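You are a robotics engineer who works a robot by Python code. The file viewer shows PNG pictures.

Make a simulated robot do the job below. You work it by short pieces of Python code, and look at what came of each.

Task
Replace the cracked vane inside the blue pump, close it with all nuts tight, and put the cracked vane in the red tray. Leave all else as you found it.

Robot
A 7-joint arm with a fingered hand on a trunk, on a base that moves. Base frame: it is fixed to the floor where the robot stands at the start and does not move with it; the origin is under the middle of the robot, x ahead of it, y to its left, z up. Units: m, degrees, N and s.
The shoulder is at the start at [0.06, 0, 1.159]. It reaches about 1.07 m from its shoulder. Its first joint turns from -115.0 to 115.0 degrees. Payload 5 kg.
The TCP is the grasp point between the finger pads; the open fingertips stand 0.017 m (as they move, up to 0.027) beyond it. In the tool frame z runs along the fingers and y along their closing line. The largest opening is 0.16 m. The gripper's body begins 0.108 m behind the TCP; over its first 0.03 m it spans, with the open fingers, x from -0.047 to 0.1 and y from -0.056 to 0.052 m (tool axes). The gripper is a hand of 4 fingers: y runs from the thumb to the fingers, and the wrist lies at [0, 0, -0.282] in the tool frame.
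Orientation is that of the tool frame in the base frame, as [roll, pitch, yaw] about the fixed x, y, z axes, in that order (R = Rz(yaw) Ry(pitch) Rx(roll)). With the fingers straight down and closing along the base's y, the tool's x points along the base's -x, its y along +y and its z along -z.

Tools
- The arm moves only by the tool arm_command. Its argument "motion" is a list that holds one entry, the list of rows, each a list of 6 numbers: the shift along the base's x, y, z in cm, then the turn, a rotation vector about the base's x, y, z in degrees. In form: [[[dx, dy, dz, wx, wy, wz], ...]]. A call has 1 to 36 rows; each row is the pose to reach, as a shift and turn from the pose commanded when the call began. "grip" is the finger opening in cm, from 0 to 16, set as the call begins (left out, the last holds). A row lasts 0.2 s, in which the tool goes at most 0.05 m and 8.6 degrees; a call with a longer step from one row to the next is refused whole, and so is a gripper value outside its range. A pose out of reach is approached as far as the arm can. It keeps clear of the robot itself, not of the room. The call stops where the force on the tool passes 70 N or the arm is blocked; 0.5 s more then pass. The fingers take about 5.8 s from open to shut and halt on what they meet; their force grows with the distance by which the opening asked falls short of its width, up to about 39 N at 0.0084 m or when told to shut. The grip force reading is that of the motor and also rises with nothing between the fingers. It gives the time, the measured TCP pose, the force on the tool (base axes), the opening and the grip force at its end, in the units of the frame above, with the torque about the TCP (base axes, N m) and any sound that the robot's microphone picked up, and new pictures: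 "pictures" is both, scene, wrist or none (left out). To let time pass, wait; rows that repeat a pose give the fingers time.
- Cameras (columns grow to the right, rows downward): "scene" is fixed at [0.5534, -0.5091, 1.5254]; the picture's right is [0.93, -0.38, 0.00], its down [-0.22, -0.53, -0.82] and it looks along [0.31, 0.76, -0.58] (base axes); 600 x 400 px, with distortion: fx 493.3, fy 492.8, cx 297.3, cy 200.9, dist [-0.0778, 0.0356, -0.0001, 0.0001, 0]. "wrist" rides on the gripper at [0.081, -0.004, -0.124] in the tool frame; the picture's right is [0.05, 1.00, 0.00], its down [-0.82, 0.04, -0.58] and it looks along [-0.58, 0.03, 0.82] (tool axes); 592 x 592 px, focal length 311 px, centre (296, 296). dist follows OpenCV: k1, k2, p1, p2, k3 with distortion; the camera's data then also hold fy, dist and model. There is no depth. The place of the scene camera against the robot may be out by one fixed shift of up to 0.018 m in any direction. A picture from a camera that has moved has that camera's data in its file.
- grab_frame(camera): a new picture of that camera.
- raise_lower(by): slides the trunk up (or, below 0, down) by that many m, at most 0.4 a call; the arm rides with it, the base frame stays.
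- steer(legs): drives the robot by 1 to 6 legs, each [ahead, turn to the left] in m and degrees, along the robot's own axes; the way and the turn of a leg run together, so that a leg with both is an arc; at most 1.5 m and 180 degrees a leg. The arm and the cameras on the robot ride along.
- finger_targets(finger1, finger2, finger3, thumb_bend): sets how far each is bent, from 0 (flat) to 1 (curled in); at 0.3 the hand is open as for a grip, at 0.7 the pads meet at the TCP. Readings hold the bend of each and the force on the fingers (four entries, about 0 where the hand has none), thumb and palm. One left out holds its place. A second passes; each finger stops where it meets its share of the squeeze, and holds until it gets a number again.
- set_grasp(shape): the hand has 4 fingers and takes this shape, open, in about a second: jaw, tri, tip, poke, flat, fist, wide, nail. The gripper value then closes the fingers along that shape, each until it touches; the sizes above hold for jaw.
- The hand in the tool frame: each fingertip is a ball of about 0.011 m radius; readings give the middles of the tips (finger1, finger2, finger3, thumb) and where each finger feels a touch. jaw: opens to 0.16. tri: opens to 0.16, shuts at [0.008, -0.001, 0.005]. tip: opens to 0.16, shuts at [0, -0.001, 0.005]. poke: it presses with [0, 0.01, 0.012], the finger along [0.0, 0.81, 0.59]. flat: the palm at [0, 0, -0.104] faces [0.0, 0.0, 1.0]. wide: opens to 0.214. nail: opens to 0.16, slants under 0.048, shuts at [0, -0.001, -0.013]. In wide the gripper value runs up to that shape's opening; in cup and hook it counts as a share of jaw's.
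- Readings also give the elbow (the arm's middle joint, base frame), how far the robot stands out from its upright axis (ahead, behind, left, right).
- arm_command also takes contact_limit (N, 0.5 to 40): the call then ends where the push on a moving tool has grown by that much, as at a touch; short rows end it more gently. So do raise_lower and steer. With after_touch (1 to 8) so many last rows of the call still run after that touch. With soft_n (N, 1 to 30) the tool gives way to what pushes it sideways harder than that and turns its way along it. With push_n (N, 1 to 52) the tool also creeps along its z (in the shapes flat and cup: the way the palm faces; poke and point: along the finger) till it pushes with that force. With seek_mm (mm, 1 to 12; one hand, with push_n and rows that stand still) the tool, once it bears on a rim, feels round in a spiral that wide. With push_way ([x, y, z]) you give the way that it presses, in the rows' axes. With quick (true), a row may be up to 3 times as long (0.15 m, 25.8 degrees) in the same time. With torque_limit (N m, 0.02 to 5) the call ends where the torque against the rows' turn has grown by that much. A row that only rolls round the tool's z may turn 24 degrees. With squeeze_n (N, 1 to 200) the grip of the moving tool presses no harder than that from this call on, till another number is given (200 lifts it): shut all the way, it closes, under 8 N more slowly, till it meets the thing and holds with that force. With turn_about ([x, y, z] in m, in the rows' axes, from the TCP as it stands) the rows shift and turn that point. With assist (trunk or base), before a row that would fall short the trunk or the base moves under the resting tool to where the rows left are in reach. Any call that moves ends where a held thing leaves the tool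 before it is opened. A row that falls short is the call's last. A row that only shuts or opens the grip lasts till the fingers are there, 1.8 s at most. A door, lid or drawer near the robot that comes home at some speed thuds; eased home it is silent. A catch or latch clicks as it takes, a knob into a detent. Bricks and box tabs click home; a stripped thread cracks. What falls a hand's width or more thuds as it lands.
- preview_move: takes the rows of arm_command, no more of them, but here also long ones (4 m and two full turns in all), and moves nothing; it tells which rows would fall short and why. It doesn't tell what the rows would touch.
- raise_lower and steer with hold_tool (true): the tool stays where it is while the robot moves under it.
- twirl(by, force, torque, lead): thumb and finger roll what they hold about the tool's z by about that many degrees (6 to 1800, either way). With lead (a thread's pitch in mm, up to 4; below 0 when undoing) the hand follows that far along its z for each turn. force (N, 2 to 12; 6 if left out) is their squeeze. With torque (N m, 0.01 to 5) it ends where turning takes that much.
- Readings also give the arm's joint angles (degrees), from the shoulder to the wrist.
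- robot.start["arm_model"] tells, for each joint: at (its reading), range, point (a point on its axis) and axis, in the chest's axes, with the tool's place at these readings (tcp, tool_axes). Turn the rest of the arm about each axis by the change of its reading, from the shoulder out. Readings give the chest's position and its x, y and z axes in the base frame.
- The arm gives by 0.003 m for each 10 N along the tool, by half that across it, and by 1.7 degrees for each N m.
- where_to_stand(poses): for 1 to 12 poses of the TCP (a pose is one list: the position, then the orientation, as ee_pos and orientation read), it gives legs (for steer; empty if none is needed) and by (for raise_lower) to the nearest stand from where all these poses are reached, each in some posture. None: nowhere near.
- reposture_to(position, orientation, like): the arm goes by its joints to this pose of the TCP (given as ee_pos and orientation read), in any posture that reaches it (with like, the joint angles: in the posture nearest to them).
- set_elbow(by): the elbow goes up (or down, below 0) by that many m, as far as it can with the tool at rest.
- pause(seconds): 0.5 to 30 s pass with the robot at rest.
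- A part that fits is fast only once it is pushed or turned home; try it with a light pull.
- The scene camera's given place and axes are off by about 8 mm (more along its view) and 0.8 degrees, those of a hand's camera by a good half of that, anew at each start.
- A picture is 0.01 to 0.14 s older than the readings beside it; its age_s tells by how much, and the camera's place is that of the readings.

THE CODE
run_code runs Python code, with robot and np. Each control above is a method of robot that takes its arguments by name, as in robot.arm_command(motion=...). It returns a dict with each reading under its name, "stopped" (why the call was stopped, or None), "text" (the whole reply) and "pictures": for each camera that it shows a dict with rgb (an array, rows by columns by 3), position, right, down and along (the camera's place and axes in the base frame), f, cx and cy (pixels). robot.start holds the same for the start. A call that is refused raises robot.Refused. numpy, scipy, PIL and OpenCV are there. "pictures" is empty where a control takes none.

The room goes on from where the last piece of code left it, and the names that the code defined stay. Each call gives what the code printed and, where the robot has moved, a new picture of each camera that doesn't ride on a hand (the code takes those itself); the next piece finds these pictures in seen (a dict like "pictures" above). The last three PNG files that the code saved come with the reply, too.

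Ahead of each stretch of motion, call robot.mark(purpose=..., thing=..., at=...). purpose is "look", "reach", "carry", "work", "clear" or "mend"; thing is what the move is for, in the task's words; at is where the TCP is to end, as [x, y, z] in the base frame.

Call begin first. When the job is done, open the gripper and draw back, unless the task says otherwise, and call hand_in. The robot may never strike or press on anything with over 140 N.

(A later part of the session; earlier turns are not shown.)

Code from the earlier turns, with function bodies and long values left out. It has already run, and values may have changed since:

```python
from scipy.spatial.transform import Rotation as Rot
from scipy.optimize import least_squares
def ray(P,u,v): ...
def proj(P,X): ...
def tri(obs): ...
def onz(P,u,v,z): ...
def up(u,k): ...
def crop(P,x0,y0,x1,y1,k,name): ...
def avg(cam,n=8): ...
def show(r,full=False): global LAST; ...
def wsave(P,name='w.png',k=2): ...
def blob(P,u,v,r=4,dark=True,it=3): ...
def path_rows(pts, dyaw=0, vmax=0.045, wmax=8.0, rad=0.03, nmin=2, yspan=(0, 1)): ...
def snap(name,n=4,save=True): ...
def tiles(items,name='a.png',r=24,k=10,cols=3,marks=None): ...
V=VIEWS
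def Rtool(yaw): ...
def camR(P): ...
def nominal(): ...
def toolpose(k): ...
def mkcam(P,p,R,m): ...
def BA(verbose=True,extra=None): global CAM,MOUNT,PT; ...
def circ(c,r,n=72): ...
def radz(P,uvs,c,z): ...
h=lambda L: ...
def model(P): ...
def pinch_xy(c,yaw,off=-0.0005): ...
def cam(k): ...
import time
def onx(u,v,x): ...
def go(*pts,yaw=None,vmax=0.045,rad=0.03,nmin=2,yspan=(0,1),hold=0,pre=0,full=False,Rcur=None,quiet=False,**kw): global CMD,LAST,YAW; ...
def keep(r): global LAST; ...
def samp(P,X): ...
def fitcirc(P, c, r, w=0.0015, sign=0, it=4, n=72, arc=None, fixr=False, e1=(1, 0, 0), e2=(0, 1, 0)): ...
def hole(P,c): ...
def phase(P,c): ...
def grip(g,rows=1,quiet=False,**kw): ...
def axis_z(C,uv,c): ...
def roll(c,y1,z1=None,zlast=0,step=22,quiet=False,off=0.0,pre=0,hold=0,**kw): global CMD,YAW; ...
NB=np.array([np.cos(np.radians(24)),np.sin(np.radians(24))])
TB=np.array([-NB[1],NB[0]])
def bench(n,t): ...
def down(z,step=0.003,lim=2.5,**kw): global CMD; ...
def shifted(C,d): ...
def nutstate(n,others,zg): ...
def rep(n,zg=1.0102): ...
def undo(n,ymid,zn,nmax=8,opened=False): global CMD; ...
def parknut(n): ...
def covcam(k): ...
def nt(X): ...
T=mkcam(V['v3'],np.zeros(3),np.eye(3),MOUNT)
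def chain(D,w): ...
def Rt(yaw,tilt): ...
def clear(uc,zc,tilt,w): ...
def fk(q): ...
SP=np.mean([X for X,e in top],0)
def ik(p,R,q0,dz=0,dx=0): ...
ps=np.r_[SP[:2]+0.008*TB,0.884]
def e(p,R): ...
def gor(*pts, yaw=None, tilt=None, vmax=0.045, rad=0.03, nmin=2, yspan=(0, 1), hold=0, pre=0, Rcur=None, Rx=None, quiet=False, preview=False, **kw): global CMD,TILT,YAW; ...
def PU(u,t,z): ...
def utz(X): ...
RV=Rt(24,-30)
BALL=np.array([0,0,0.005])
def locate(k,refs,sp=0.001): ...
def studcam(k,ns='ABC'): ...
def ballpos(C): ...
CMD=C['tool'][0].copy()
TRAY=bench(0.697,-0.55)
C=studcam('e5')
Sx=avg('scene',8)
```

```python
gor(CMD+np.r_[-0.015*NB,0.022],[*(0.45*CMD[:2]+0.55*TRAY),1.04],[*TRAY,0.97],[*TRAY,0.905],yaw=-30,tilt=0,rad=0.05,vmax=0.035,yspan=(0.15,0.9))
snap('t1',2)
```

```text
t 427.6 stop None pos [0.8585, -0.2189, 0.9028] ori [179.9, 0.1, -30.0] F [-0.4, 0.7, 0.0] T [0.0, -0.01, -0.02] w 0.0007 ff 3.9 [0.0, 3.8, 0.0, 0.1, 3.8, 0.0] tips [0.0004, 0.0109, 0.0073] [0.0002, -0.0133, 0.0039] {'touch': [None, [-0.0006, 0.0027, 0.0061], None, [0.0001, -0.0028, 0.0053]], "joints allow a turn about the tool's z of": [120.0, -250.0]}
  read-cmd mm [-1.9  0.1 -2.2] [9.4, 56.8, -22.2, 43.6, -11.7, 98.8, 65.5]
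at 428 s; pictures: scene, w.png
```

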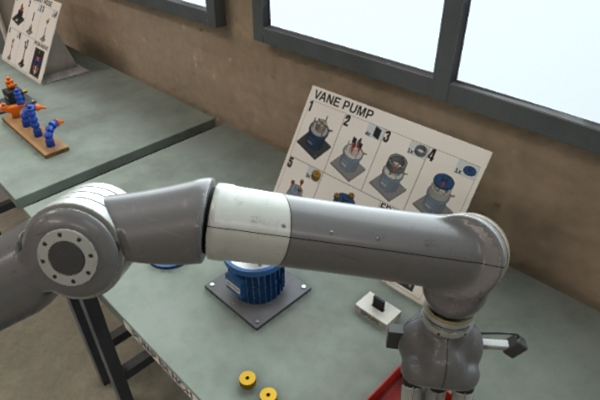

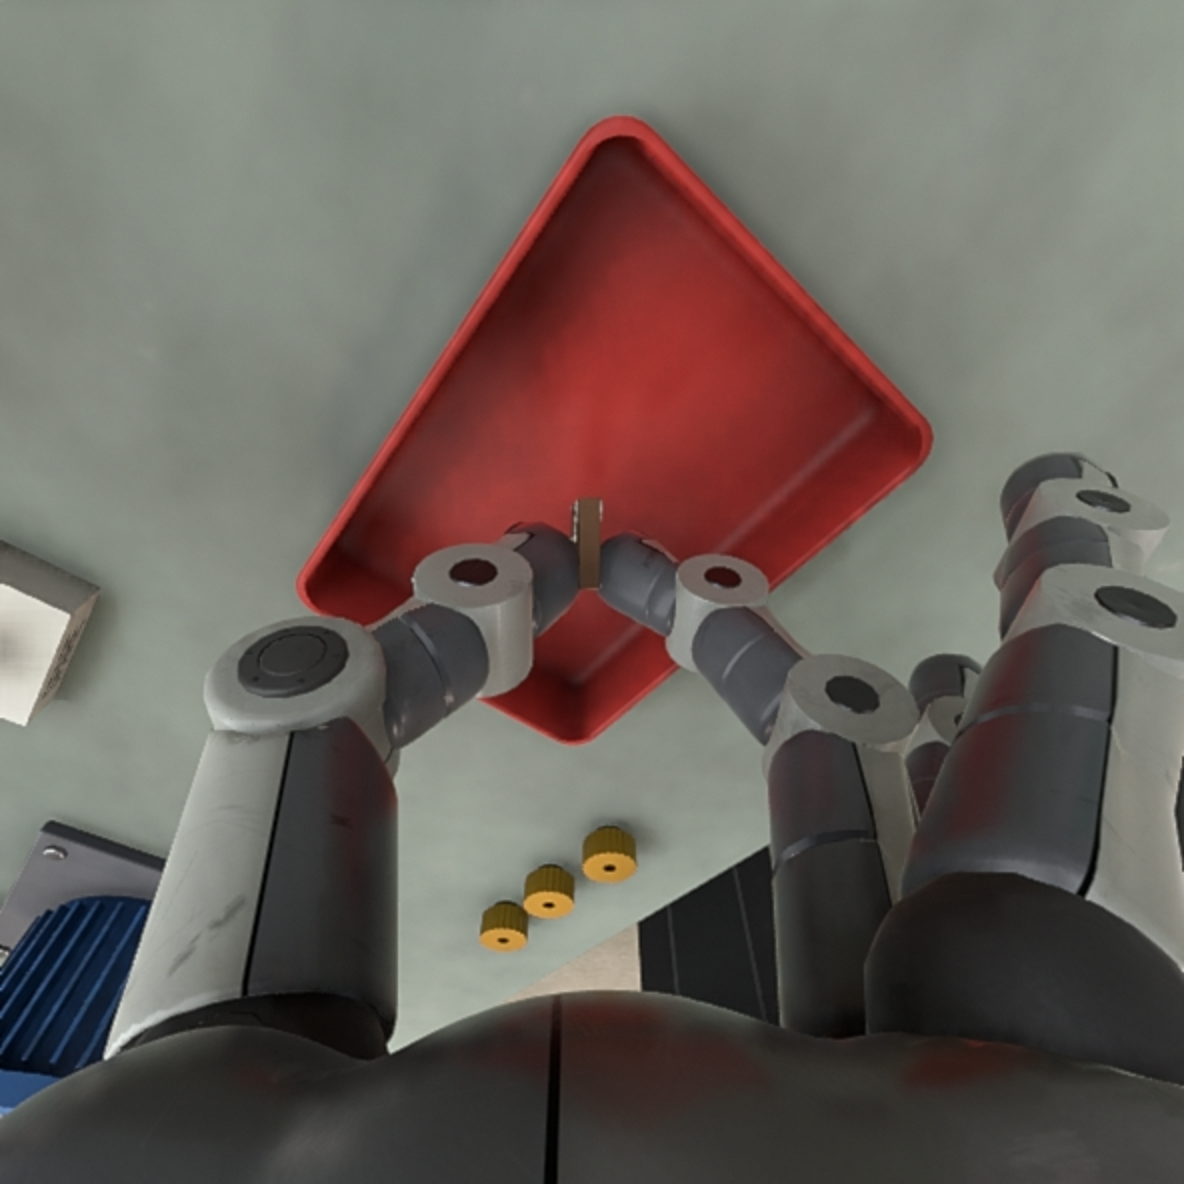

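```python
CMD[2]=0.904
r=down(0.890,lim=2)
robot.mark(purpose='clear',thing='cracked vane',at=[*TRAY,0.94])
grip(1.8);time.sleep(1);snap('t2',2)
its=[]
for k in ('e2','e3','e5'):
    C=cam(k);its.append((C,*proj(C,SP-[0,0,0.005])[0]))
tiles(its,r=32,k=8)
gor([*TRAY,0.95],[*ps[:2],0.95],[*ps[:2],0.915],yaw=-66,tilt=-30,preview=True)
```

```text
t 429.2 stop stopped in row 5: the force on the tool changed by as much as was asked; the commanded pose now lies on the row's line, as far along as the tool got pos [0.861, -0.2183, 0.8944] ori [179.9, 0.1, -30.0] F [0.7, -0.1, 0.7] T [-0.01, 0.0, -0.01] w 0.0017 ff 4.2 [0.0, 4.7, 0.0, 0.0, 4.6, 0.0] tips [0.0004, 0.0107, 0.0071] [0.0001, -0.0141, 0.0039] {'touch': [None, [0.0001, 0.0032, 0.0059], None, [-0.0006, -0.0031, 0.0055]], "joints allow a turn about the tool's z of": [120.0, -250.0], 'stopped in row 5': "the force on the tool changed by as much as was asked; the commanded pose now lies on the row's line, as far along as the tool got"}
t 430.7 stop None pos [0.8611, -0.2182, 0.8942] ori [179.9, 0.1, -30.0] F [-0.2, -1.1, -0.2] T [0.03, 0.02, -0.01] w 0.0166 ff 0.1 [0.1, 0.0, 0.0, 0.1, 0.0, 0.1] tips [0.0, 0.0198, 0.0077] [0.0003, -0.0225, 0.0037] {'mean force': [0.05, 0.31, 0.42], "joints allow a turn about the tool's z of": [120.0, -250.0]}
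every row is in reach
fingertips at the last pose, as now bent (base frame): [[0.804, -0.069, 0.942], [0.892, -0.012, 0.909], [0.783, -0.021, 0.912], [0.93, 0.006, 0.911]]
at 431 s; pictures: scene, w.png, a.png
```

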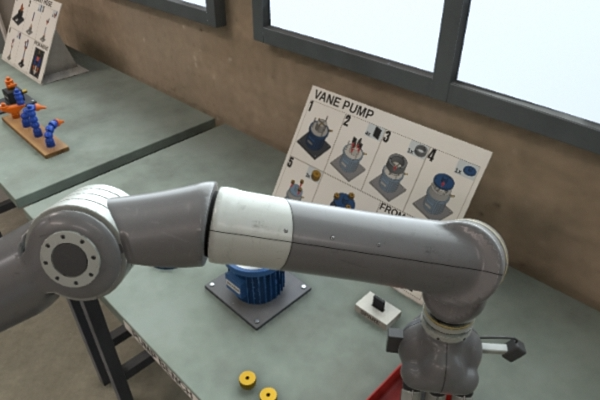

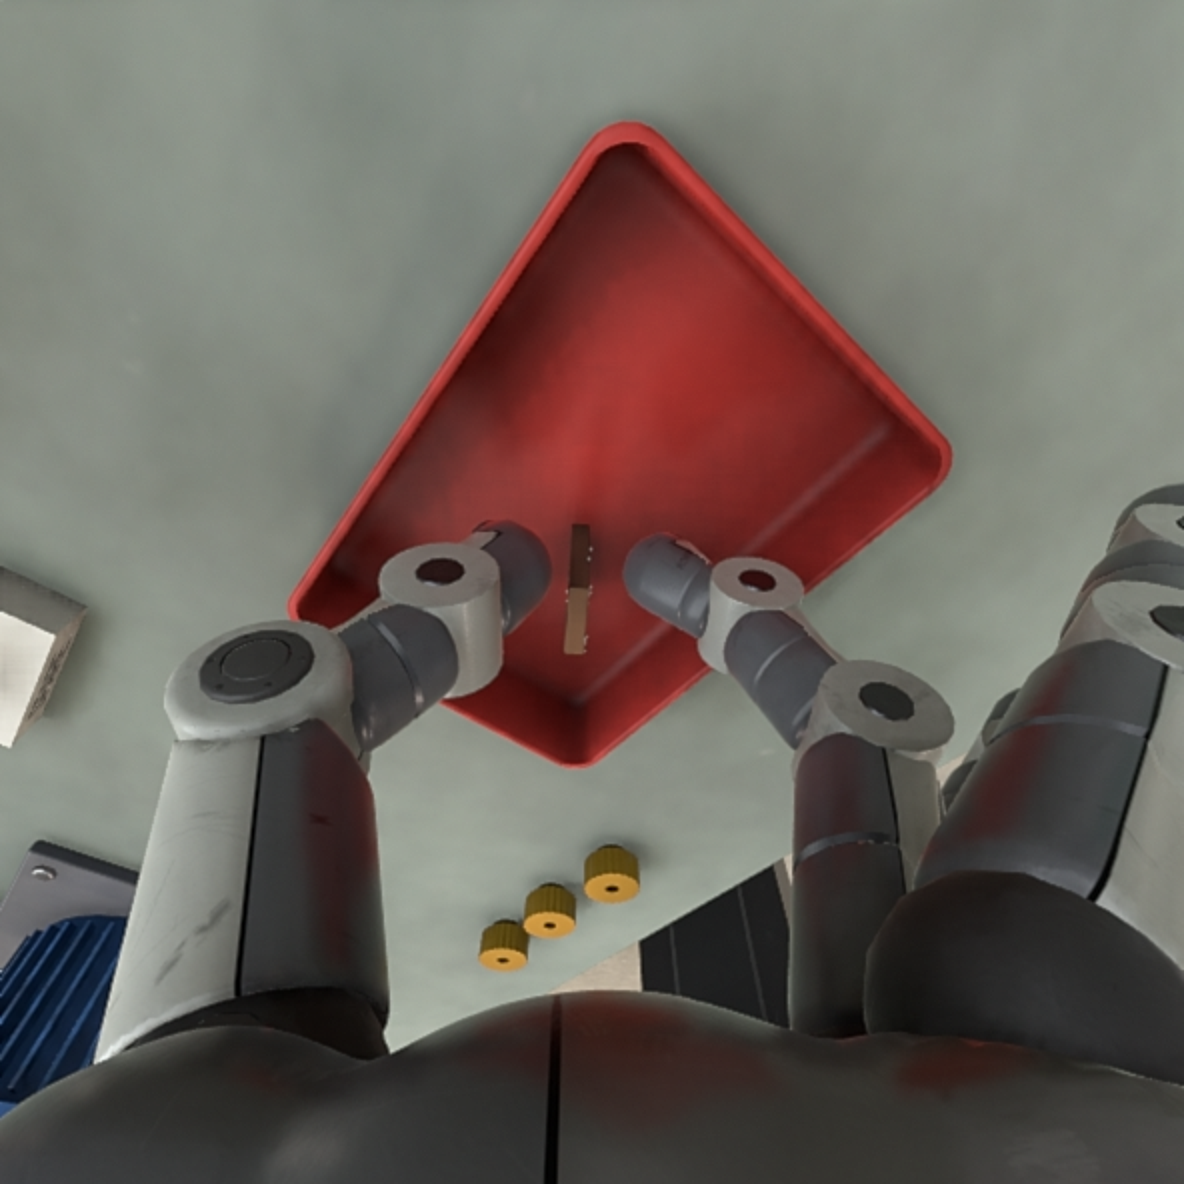

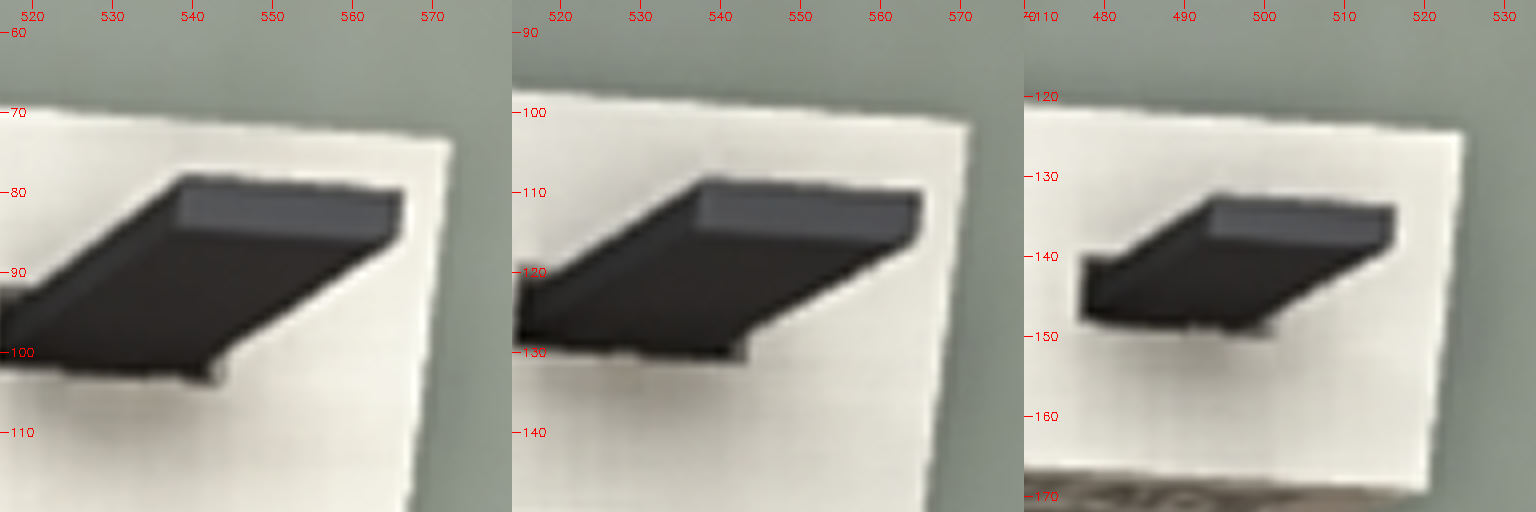

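```python
Ce2,Ce3,Ce5,Cc4,Cr4=studcam('e2'),studcam('e3'),studcam('e5'),covcam('c4'),cam('r4')
o=[[(CAM['v6'],556.2,109.6),(Ce2,538,84.5),(Ce3,536.9,114.7),(Ce5,492.9,137.6),(Cc4,30.3,80.3)],
[(CAM['v6'],562.2,101.9),(Ce2,538.8,77.8),(Ce3,537.6,108.2),(Ce5,493.4,132.3),(Cc4,27.8,86.8)],
[(CAM['v6'],586.3,114.8),(Ce2,566.4,79.7),(Ce3,565.3,110),(Ce5,516.4,133.8),(Cr4,99.2,284.3)],
[(CAM['v6'],580.3,122.3),(Ce2,565.7,86.2),(Ce3,564.5,116.3),(Ce5,516,138.8),(Cr4,97.8,280.8)]]
top=[tri(x) for x in o]
for X,e_ in top:print(X,e_,X[:2]@NB,X[:2]@TB)
SP=np.mean([X for X,e_ in top],0);print(SP)
RS=Rt(-66,-30)
gs=np.r_[SP[:2]+0.0075*TB,SP[2]-0.006]
robot.mark(purpose='reach',thing='spare vane',at=(gs-RS@BALL).tolist())
a=gs-RS@BALL+[0,0,0.03]
gor([*CMD[:2],0.955],[*a[:2],0.95],a,yaw=-66,tilt=-30,rad=0.04,vmax=0.03,yspan=(0.15,0.9),grip=1.4,hold=2)
time.sleep(0.5);snap('s1',4);C=cam('s1')
tiles([(C,293,262,proj(C,[X for X,e_ in top]))],r=70,k=7,cols=1)
```

```text
[0.9033 0.0027 0.8857] [0.0002, 0.0003, 0.0001, 0.0002, 0.0004] 0.8263233107707181 -0.36499098183949996
[0.9077 0.0048 0.8859] [0.0003, 0.0003, 0.0001, 0.0003, 0.0004] 0.8311958054758062 -0.36486164540797883
[ 0.9167 -0.0155  0.886 ] [0.0004, 0.0004, 0.0004, 0.0004, 0.0014] 0.8310923153279068 -0.38703042458561665
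[ 0.912  -0.0173  0.8864] [0.0003, 0.0003, 0.0003, 0.0005, 0.0013] 0.8260934868842242 -0.3866934508703467
[ 0.9099 -0.0063  0.886 ]
t 434.2 stop None pos [0.9059, 0.004, 0.9152] ori [-179.9, -30.0, -65.9] F [-0.2, 0.1, -0.3] T [0.01, 0.01, -0.03] w 0.0126 ff 0.1 [0.1, 0.0, 0.1, 0.0, 0.0, 0.0] tips [0.0001, 0.0168, 0.0062] [-0.0005, -0.0201, 0.0037] {'mean force': [-0.12, 0.11, -0.15], "joints allow a turn about the tool's z of": [80.0, -330.0]}
  read-cmd mm [0.  1.2 0.9] [-30.7, 55.4, -43.0, 59.3, -14.7, 75.2, 138.8]
at 434 s; pictures: scene, w.png, a.png
```

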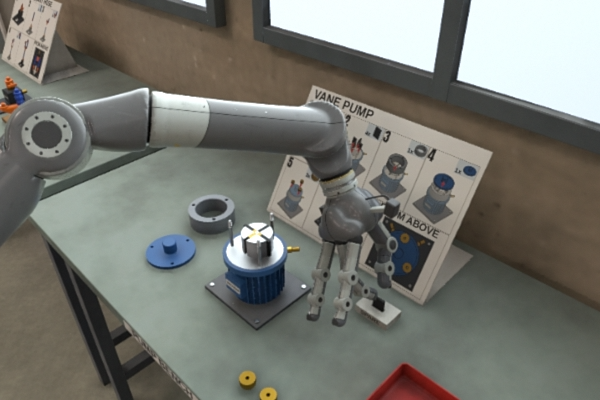

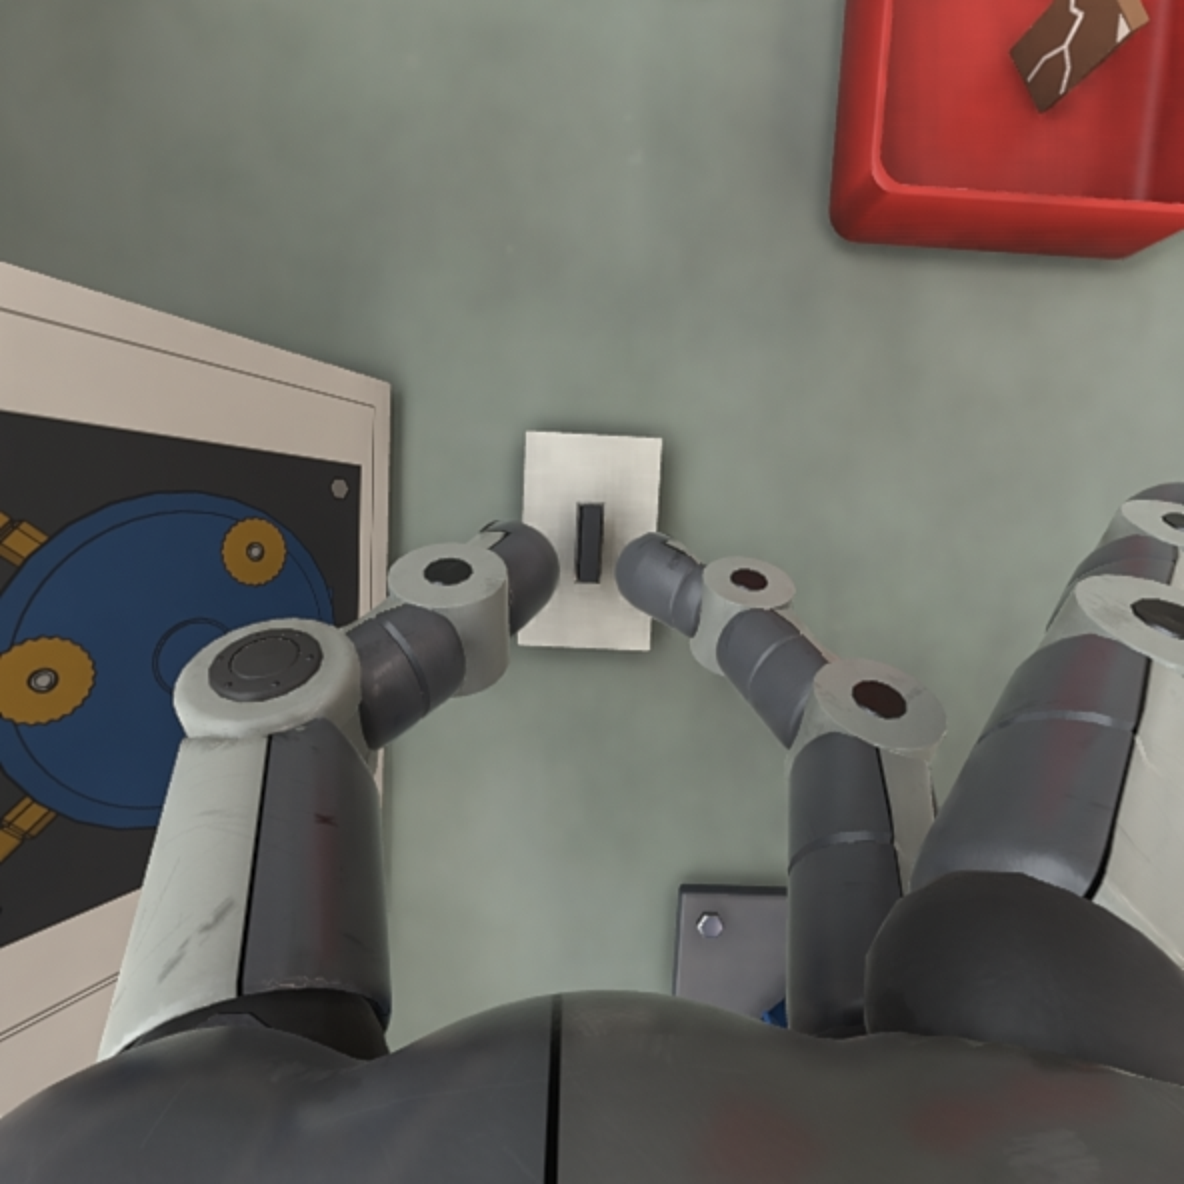

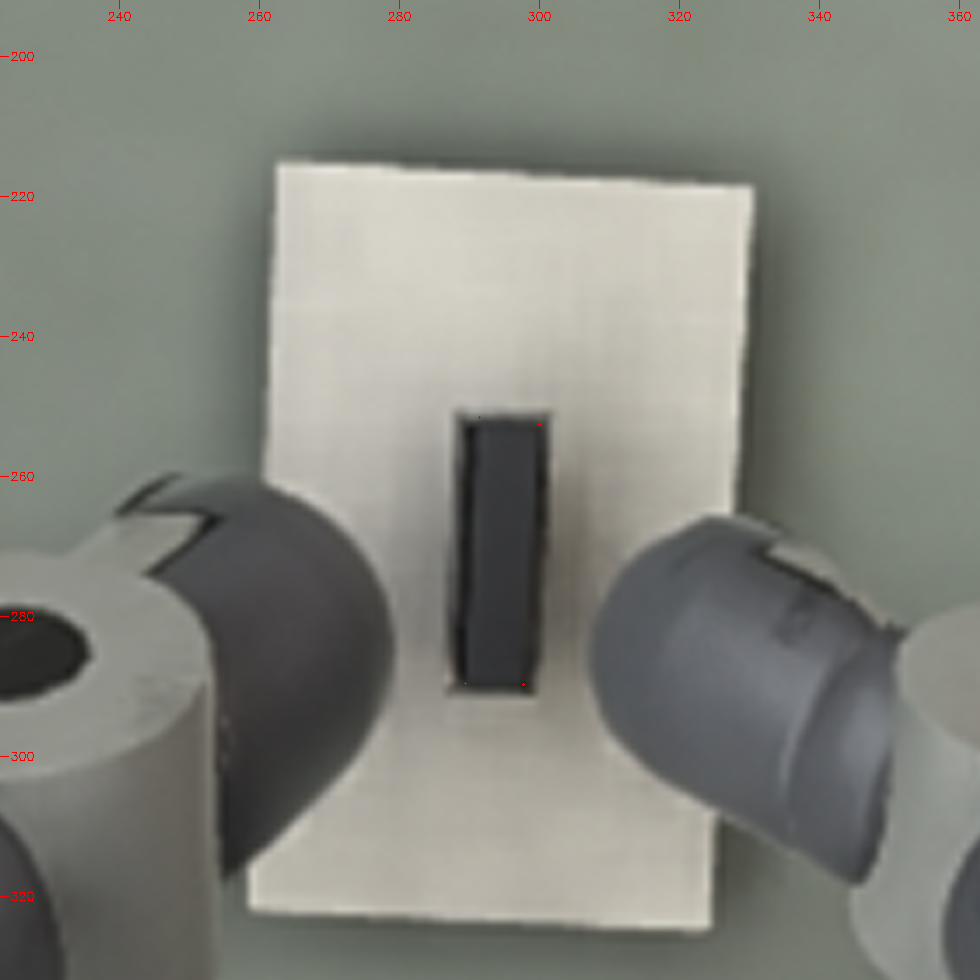

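```python
edge=onz(C,294.0,290.3,SP[2]);far=onz(C,295.7,252.2,SP[2]);print(edge,far,np.linalg.norm(edge-far))
gs=np.r_[edge[:2]-0.0036*TB,0.881]
CMD=0.5*CMD+0.5*C['tool'][0];CMD[:2]=C['tool'][0][:2]
gor(gs-RS@BALL,vmax=0.006,hold=1,contact_limit=5)
time.sleep(0.5);snap('s2',4,False);C=cam('s2')
tiles([(C,293,272)],r=60,k=8,cols=1)
```

```text
[0.9052 0.0039 0.886 ] [ 0.9143 -0.0163  0.886 ] 0.022238754469122966
t 435.9 stop None pos [0.9058, 0.0026, 0.8875] ori [-179.7, -30.1, -65.9] F [0.0, 0.2, 2.9] T [0.01, -0.08, 0.03] w 0.0127 ff 0.0 [0.0, 0.1, 0.0, 0.0, 2.5, 0.0] tips [0.0001, 0.0168, 0.0062] [0.0002, -0.0194, 0.0039] {'touch': [None, None, None, [-0.0077, -0.0223, 0.0186]], "joints allow a turn about the tool's z of": [70.0, -330.0]}
  read-cmd mm [ 0.2 -0.3  2.2] [-31.0, 56.6, -42.6, 61.6, -13.1, 71.3, 141.0]
at 436 s; pictures: scene, a.png
```

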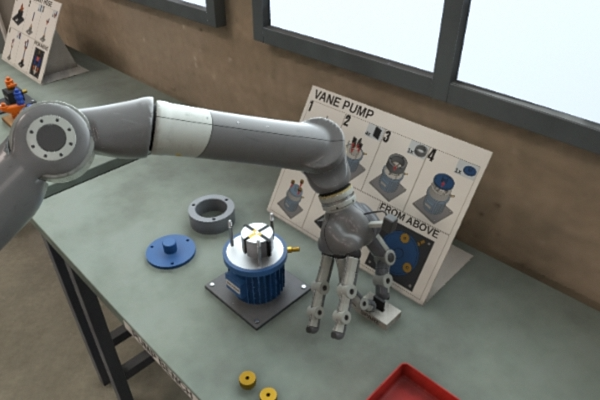

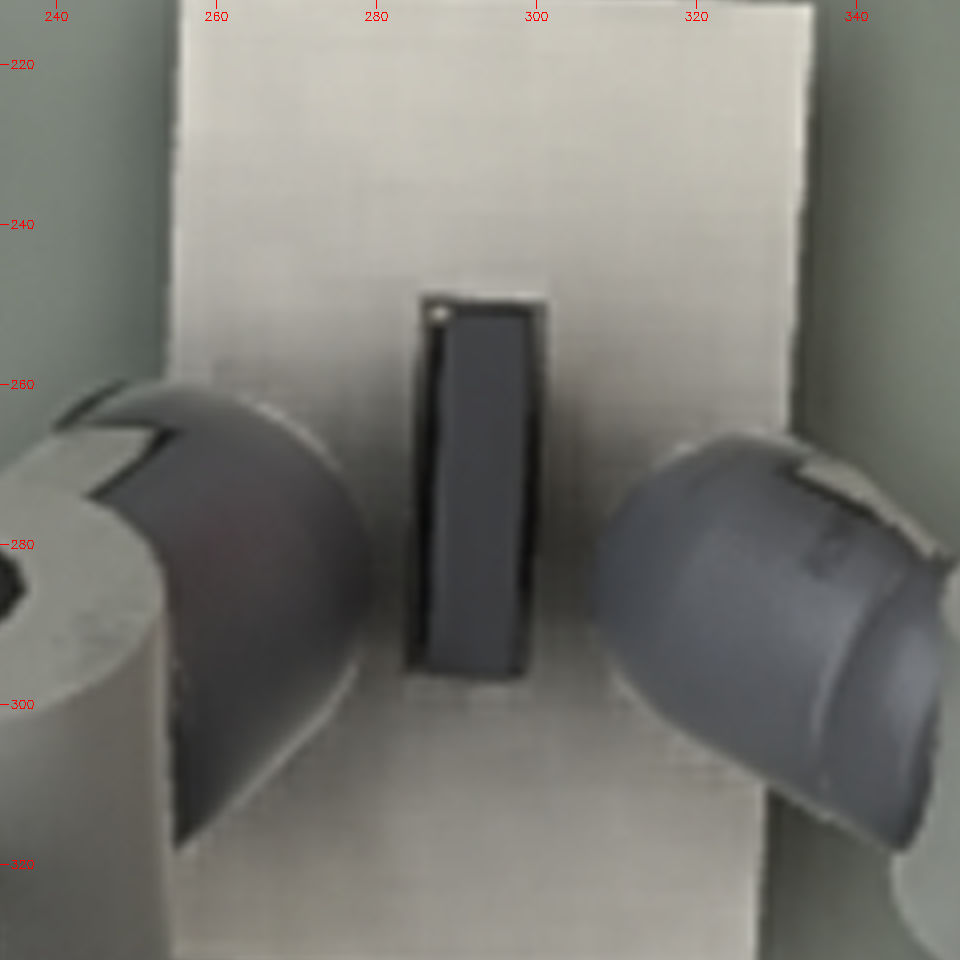

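```python
gor(CMD+[0,0,0.0004],nmin=1,hold=6,grip=0,squeeze_n=10)
time.sleep(0.5);snap('s3',4,False)
assert LAST['finger forces'][1]>2
robot.mark(purpose='carry',thing='spare vane',at=(PU(0.0315,0,0.982)-RV@BALL).tolist())
gor(CMD+[0,0,0.028],vmax=0.005)
time.sleep(0.5);snap('s4',4,False);Sx=avg('scene',8)
tiles([(V['s3'],293,272),(V['s4'],293,272),(Sx,375,290)],r=42,k=6)
```

```text
t 438.3 stop None pos [0.903, 0.0022, 0.8854] ori [-179.8, -30.0, -65.9] F [1.8, 0.7, 3.1] T [0.01, -0.05, 0.0] w 0.0019 ff 10.3 [0.1, 8.8, 0.0, 0.0, 11.1, 0.1] tips [-0.0001, 0.0095, 0.0056] [0.0002, -0.0135, 0.004] {'mean force': [0.63, 0.47, 2.49], 'touch': [None, [0.0001, 0.0023, 0.0043], None, [-0.0013, -0.006, 0.008]], "joints allow a turn about the tool's z of": [70.0, -330.0]}
  read-cmd mm [-2.6 -0.7 -0.3] [-31.1, 56.4, -42.6, 62.0, -13.1, 71.0, 141.1]
t 440.3 stop None pos [0.9068, 0.0017, 0.9122] ori [-179.9, -30.0, -65.9] F [0.7, 0.7, -0.2] T [-0.01, -0.01, -0.01] w 0.0014 ff 4.5 [0.1, 4.1, 0.0, 0.0, 4.0, 0.1] tips [0.0009, 0.0109, 0.0058] [-0.0001, -0.0145, 0.004] {'touch': [None, [0.0001, 0.0031, 0.0062], None, [-0.0005, -0.0025, 0.0041]], "joints allow a turn about the tool's z of": [80.0, -330.0]}
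  read-cmd mm [ 1.2 -1.2 -1.5] [-30.7, 55.4, -43.2, 59.7, -14.3, 74.7, 138.8]
at 440 s; pictures: scene, a.png
```

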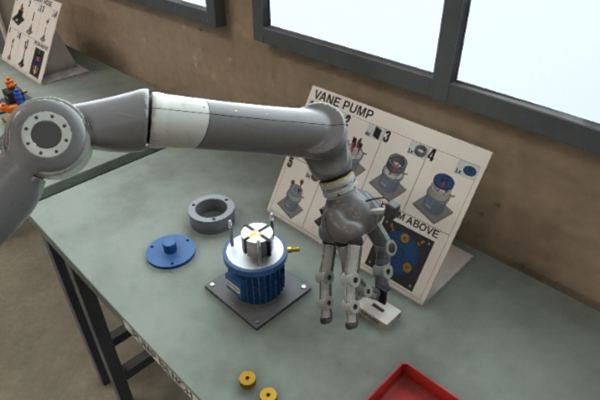

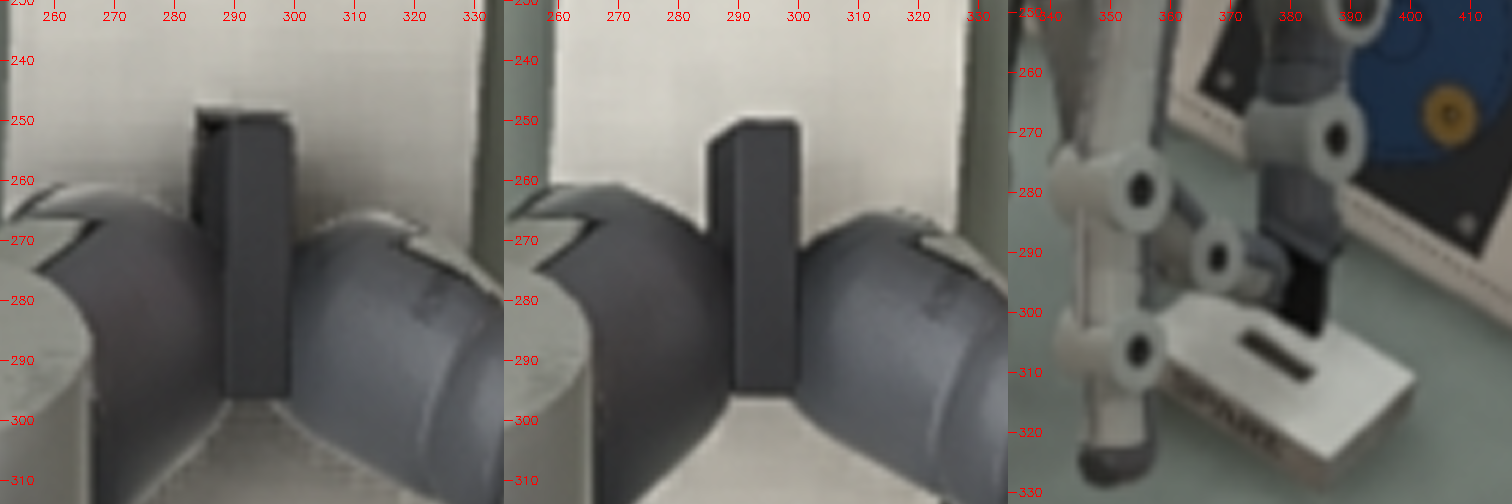

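```python
# vane frame: origin top face centre, a = toward its inner edge, b = to the thumb's side, c = up
VL,VT,VH=0.0223,0.005,0.035
RV0=RV.T@np.c_[np.r_[NB,0],np.r_[TB,0],[0,0,1]]
VC={'tfl':(VL/2,VT/2,0),'tfr':(VL/2,-VT/2,0),'tnr':(-VL/2,-VT/2,0),'tnl':(-VL/2,VT/2,0),'bfl':(VL/2,VT/2,-VH),'bfr':(VL/2,-VT/2,-VH),'bnl':(-VL/2,VT/2,-VH),'bnr':(-VL/2,-VT/2,-VH)}
def fitvane(obs):
    p0=BALL+RV0@[0.007,0,0.0035]
    def f(x):
        R=RV0@Rot.from_rotvec(x[3:]).as_matrix();p=p0+RV0@x[:3]
        return np.r_[(proj(T,[p+R@VC[k] for k in obs])-np.array(list(obs.values()))).ravel()/0.3,x[:3]/[0.005,0.005,0.001],x[3:]/0.2]
    o=least_squares(f,np.zeros(6),x_scale=1e-3);print('vane in hand',o.x[:3]*1e3,np.degrees(o.x[3:]),round(2*o.cost,1))
    return p0+RV0@o.x[:3],RV0@Rot.from_rotvec(o.x[3:]).as_matrix()
pvt,Rvt=fitvane({'tfl':(290.2,250),'tfr':(300.2,250.3),'tnr':(299.6,295.8),'tnl':(289.4,295.6),'bfl':(285.1,254)})
RW=np.c_[np.r_[NB,0],np.r_[TB,0],[0,0,1]]
Rins=RW@Rvt.T;ex=Rot.from_matrix(Rins@RV.T).as_rotvec(degrees=True);print(ex)
def tcp_for(u_in,t,ztop,R): return PU(u_in+VL/2,t,ztop)-R@pvt
a=tcp_for(0.0145,0,0.985+0.035+0.010,Rins)+[0,0.0015,0]
gor([*CMD[:2],1.0],[*(0.6*CMD[:2]+0.4*a[:2]),1.07],[*a[:2],1.07],a,yaw=24,Rx=ex,rad=0.05,vmax=0.03,yspan=(0.2,0.9),hold=2)
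time.sleep(0.5);snap('i1',6);C=studcam('i1');print(C['chi'],C['d'])
def vane_w(C): p,R=C['tool'];return {k:p+R@(pvt+Rvt@np.array(v)) for k,v in VC.items()}
W_=vane_w(C);print({k:utz(v) for k,v in W_.items()})
tiles([(C,293,262),(C,293,262,proj(C,list(W_.values())+[PU(u,t,0.985) for u in (0.011,0.0213) for t in (-0.0032,0.0032)]))],r=45,k=9,cols=2)
```

```text
vane in hand [ 0.2302 -0.2278  0.9072] [4.3413 0.7494 1.7541] 2.2
[-3.6611 -2.4504 -1.7541]
t 445.4 stop None pos [0.6944, 0.1188, 1.0315] ori [174.8, -30.6, 24.7] F [-0.1, 0.9, 0.1] T [0.0, 0.05, -0.02] w 0.0014 ff 4.8 [0.1, 4.4, 0.0, 0.1, 4.4, 0.0] tips [0.0009, 0.0109, 0.0058] [0.0003, -0.0137, 0.0044] {'mean force': [0.37, -0.08, -0.17], 'touch': [None, [-0.0006, 0.0024, 0.005], None, [0.0002, -0.0035, 0.005]], "joints allow a turn about the tool's z of": [100.0, -240.0]}
  read-cmd mm [-0.8 -0.   1.7] [-41.8, -1.0, -30.2, 116.7, -8.3, 38.6, 67.6]
3.2 [-0.5 -1.  -0.2]
{'tfl': array([  15.7,    3.2, 1031.1]), 'tfr': array([  15.7,   -1.8, 1031.1]), 'tnr': array([  38. ,   -1.7, 1031.2]), 'tnl': array([  38. ,    3.3, 1031.2]), 'bfl': array([ 15.8,   3.1, 996.1]), 'bfr': array([ 15.8,  -1.9, 996.1]), 'bnl': array([ 38.1,   3.2, 996.2]), 'bnr': array([ 38.1,  -1.8, 996.2])}
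at 445 s; pictures: scene, w.png, a.png
```

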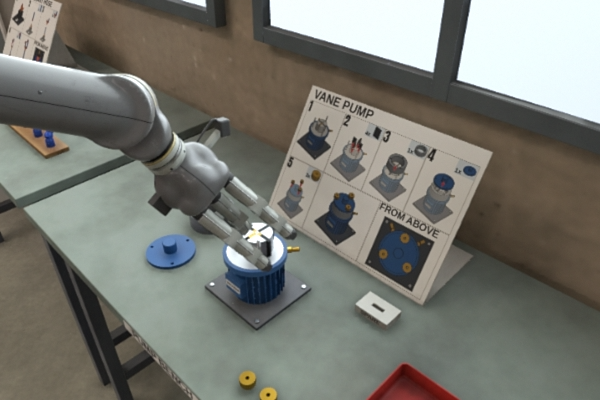

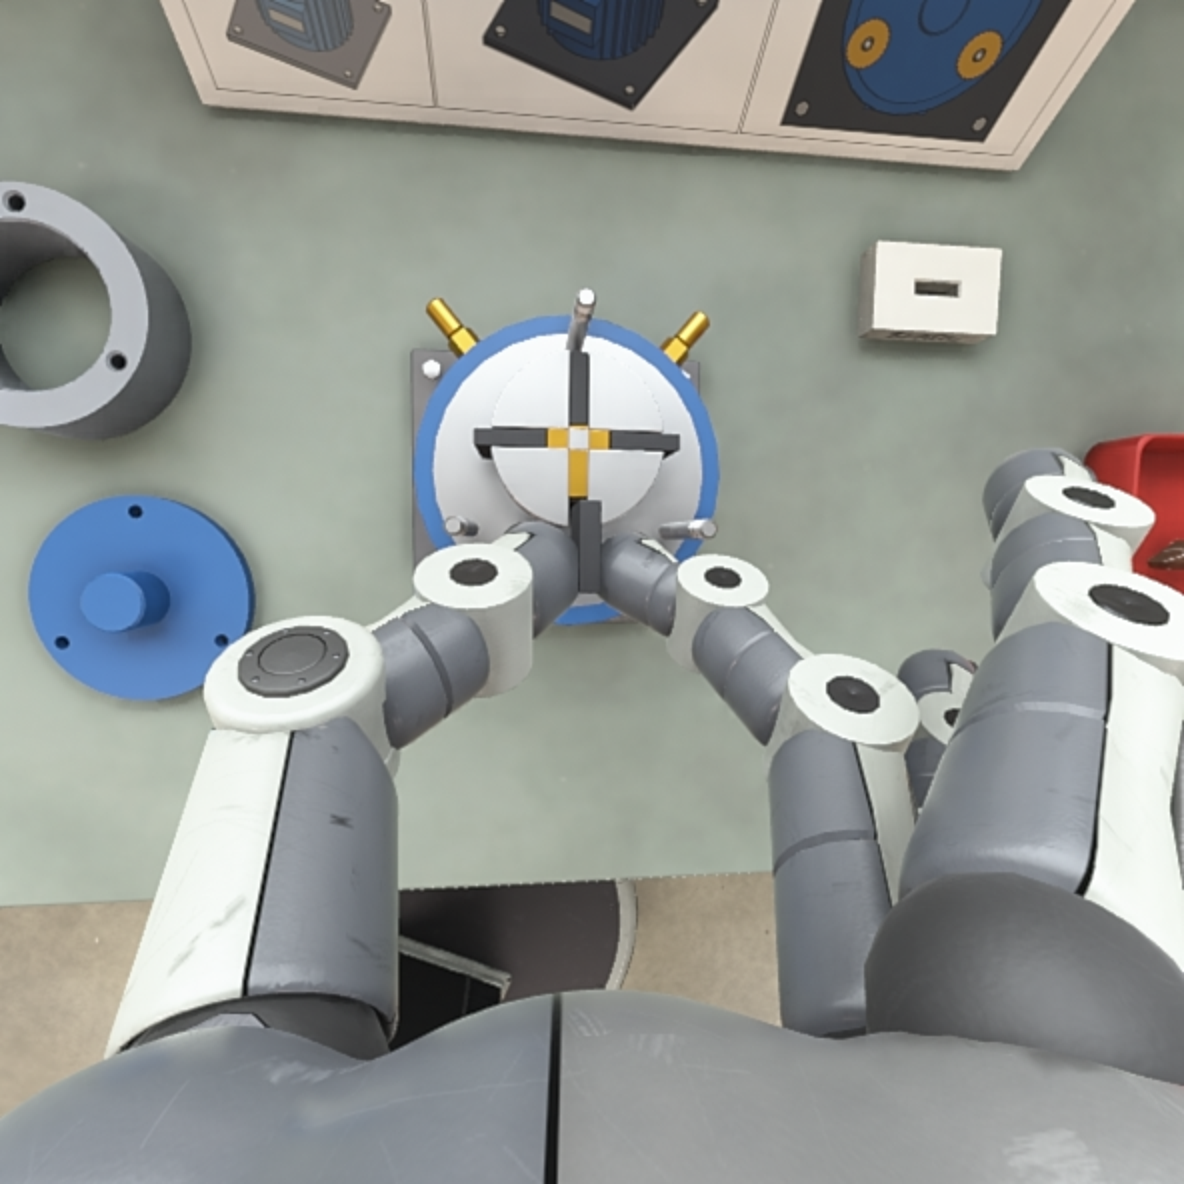

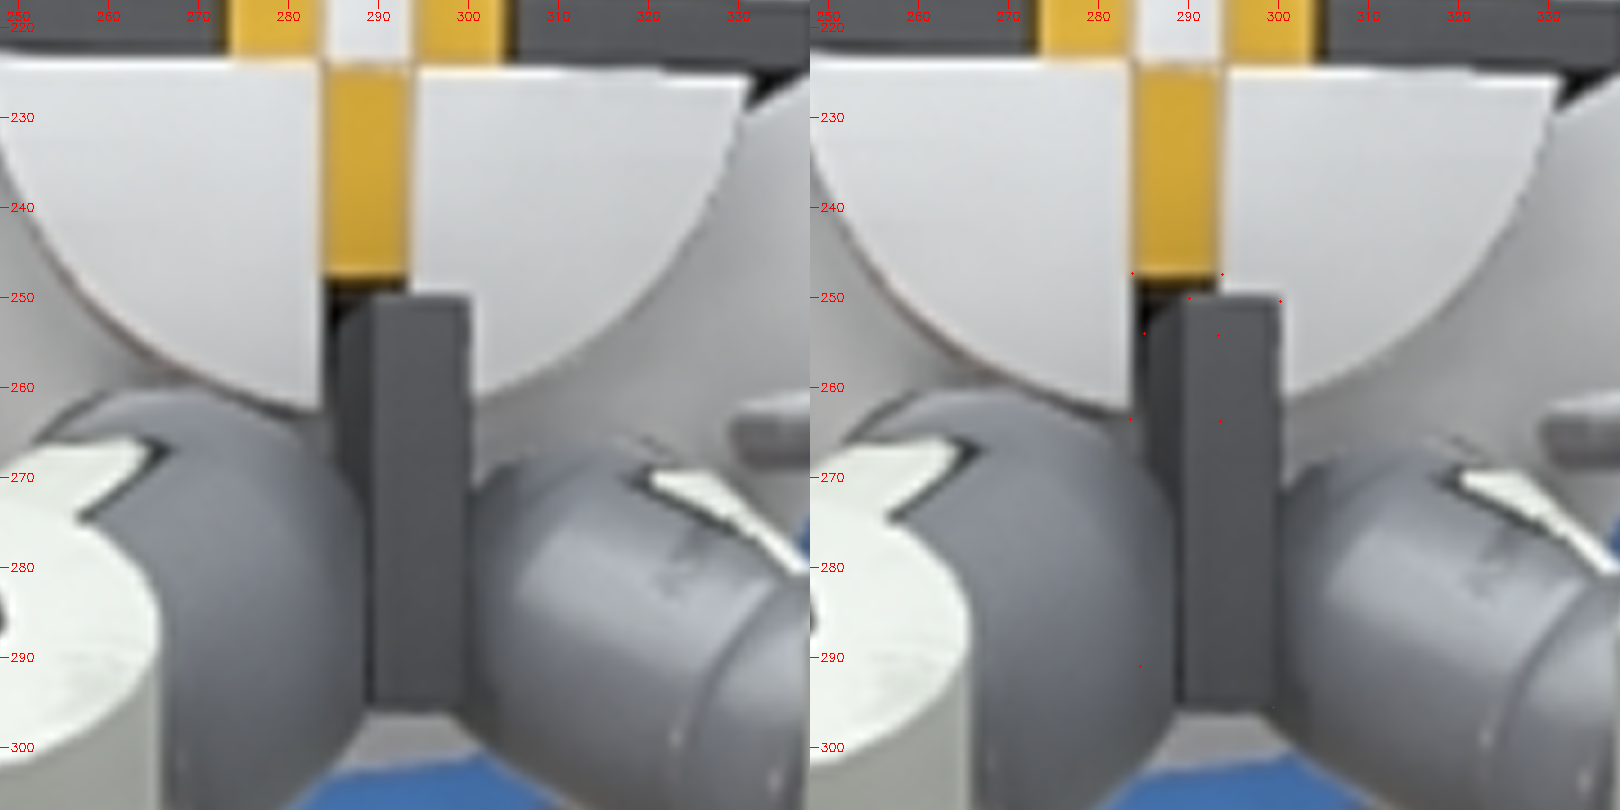

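```python
def nudge(du,dt,dz,**kw): return gor(CMD+np.r_[-du*NB+dt*TB,dz]*1e-3,**kw)
def vcheck(k):
    time.sleep(0.5);snap(k,4,False);C=studcam(k);W_=vane_w(C);b=utz((W_['bfl']+W_['bfr'])/2);print(C['chi'],C['d'],'foot',b,'top',utz((W_['tnl']+W_['tnr'])/2))
    tiles([(C,293,262),(C,293,262,proj(C,list(W_.values())+[PU(u,t,0.985) for u in (0.011,0.0213) for t in (-0.0032,0.0032)]))],r=45,k=9,cols=2);return C,b
nudge(-1.5,-0.4,-8,vmax=0.003,hold=1)
C,b=vcheck('i2')
```

```text
t 446.6 stop None pos [0.6968, 0.1198, 1.0201] ori [174.8, -30.5, 24.6] F [1.0, -0.8, 1.3] T [-0.02, -0.02, -0.01] w 0.0014 ff 4.6 [0.0, 4.4, 0.0, 0.1, 4.4, 0.0] tips [0.0009, 0.0109, 0.0058] [0.0003, -0.0137, 0.0044] {'touch': [None, [0.0007, 0.0028, 0.0063], None, [-0.0001, -0.0033, 0.0049]], "joints allow a turn about the tool's z of": [100.0, -230.0]}
  read-cmd mm [ 0.1  0.7 -1.7] [-41.6, 0.0, -30.3, 117.2, -6.7, 37.0, 67.1]
5.4 [-0.5 -1.7  0.6] foot [ 13.2   0.5 985.8] top [  35.4    0.7 1020.9]
at 447 s; pictures: scene, a.png
```

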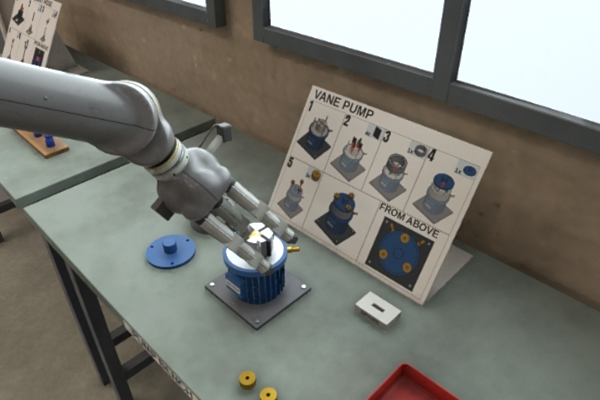

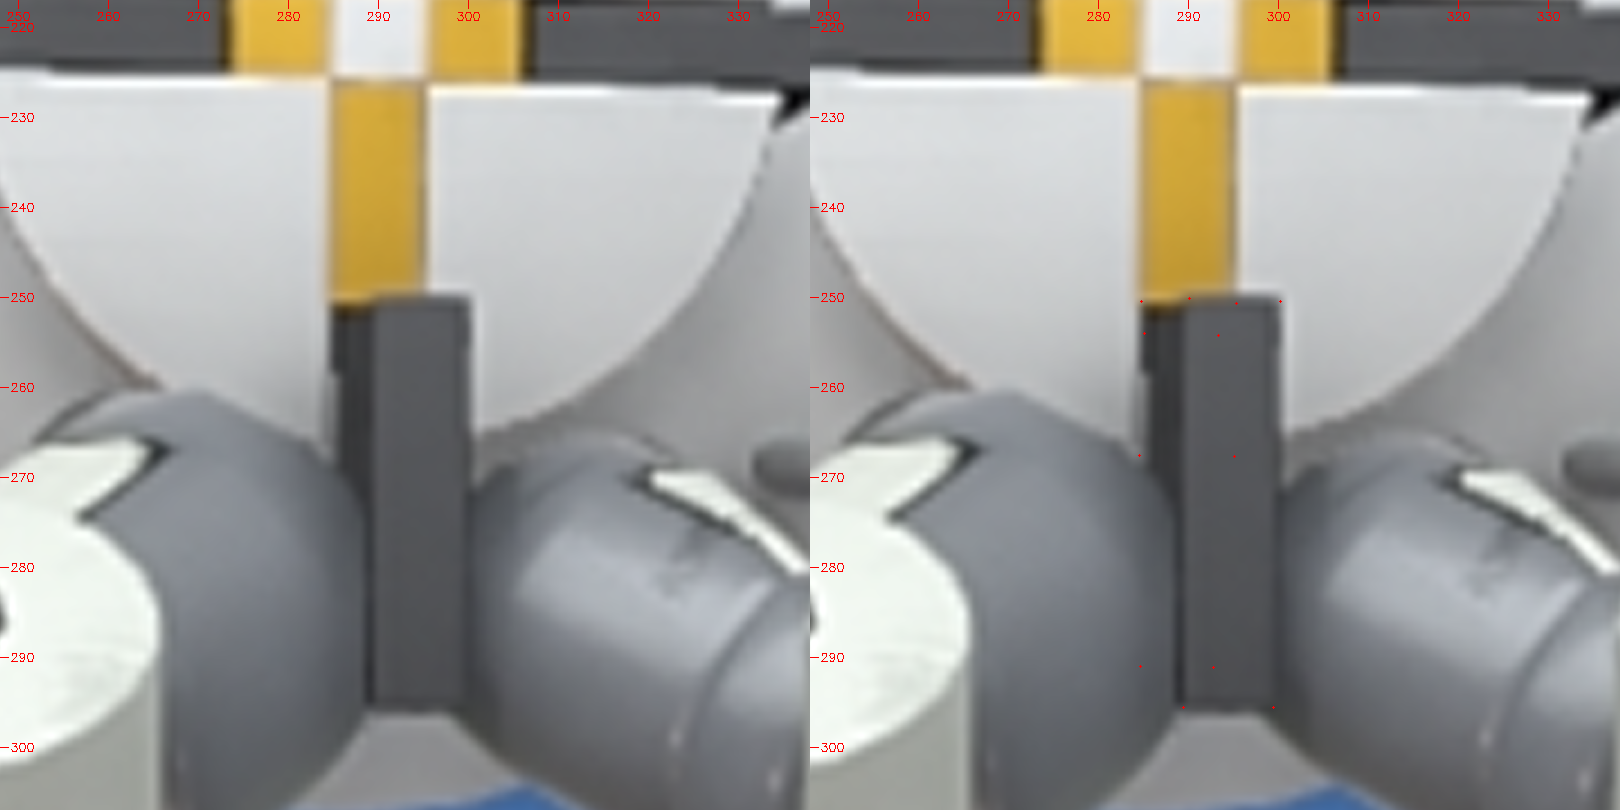

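```python
p1=CMD+np.r_[-0.5*NB-0.3*TB,-1.5]*1e-3
gor(p1,p1+[0,0,-0.009],vmax=0.002,rad=0.0005,contact_limit=2)
C,b=vcheck('i3')
```

```text
t 448.3 stop None pos [0.6958, 0.1184, 1.0116] ori [174.8, -30.6, 24.6] F [0.2, 0.1, 1.0] T [0.02, 0.01, 0.0] w 0.0014 ff 5.1 [0.0, 4.2, 0.1, 0.1, 4.7, 0.0] tips [0.0009, 0.0109, 0.0058] [0.0003, -0.0137, 0.0044] {'touch': [None, [-0.0002, 0.0031, 0.0053], None, [0.0007, -0.0027, 0.0048]], "joints allow a turn about the tool's z of": [100.0, -230.0]}
  read-cmd mm [-0.6 -0.2  0.3] [-41.2, 0.5, -30.4, 118.1, -5.3, 35.4, 66.3]
3.5 [-0.5 -1.8  0.3] foot [ 14.   -1.4 977.1] top [  36.2   -1.3 1012.1]
at 448 s; pictures: scene, a.png
```

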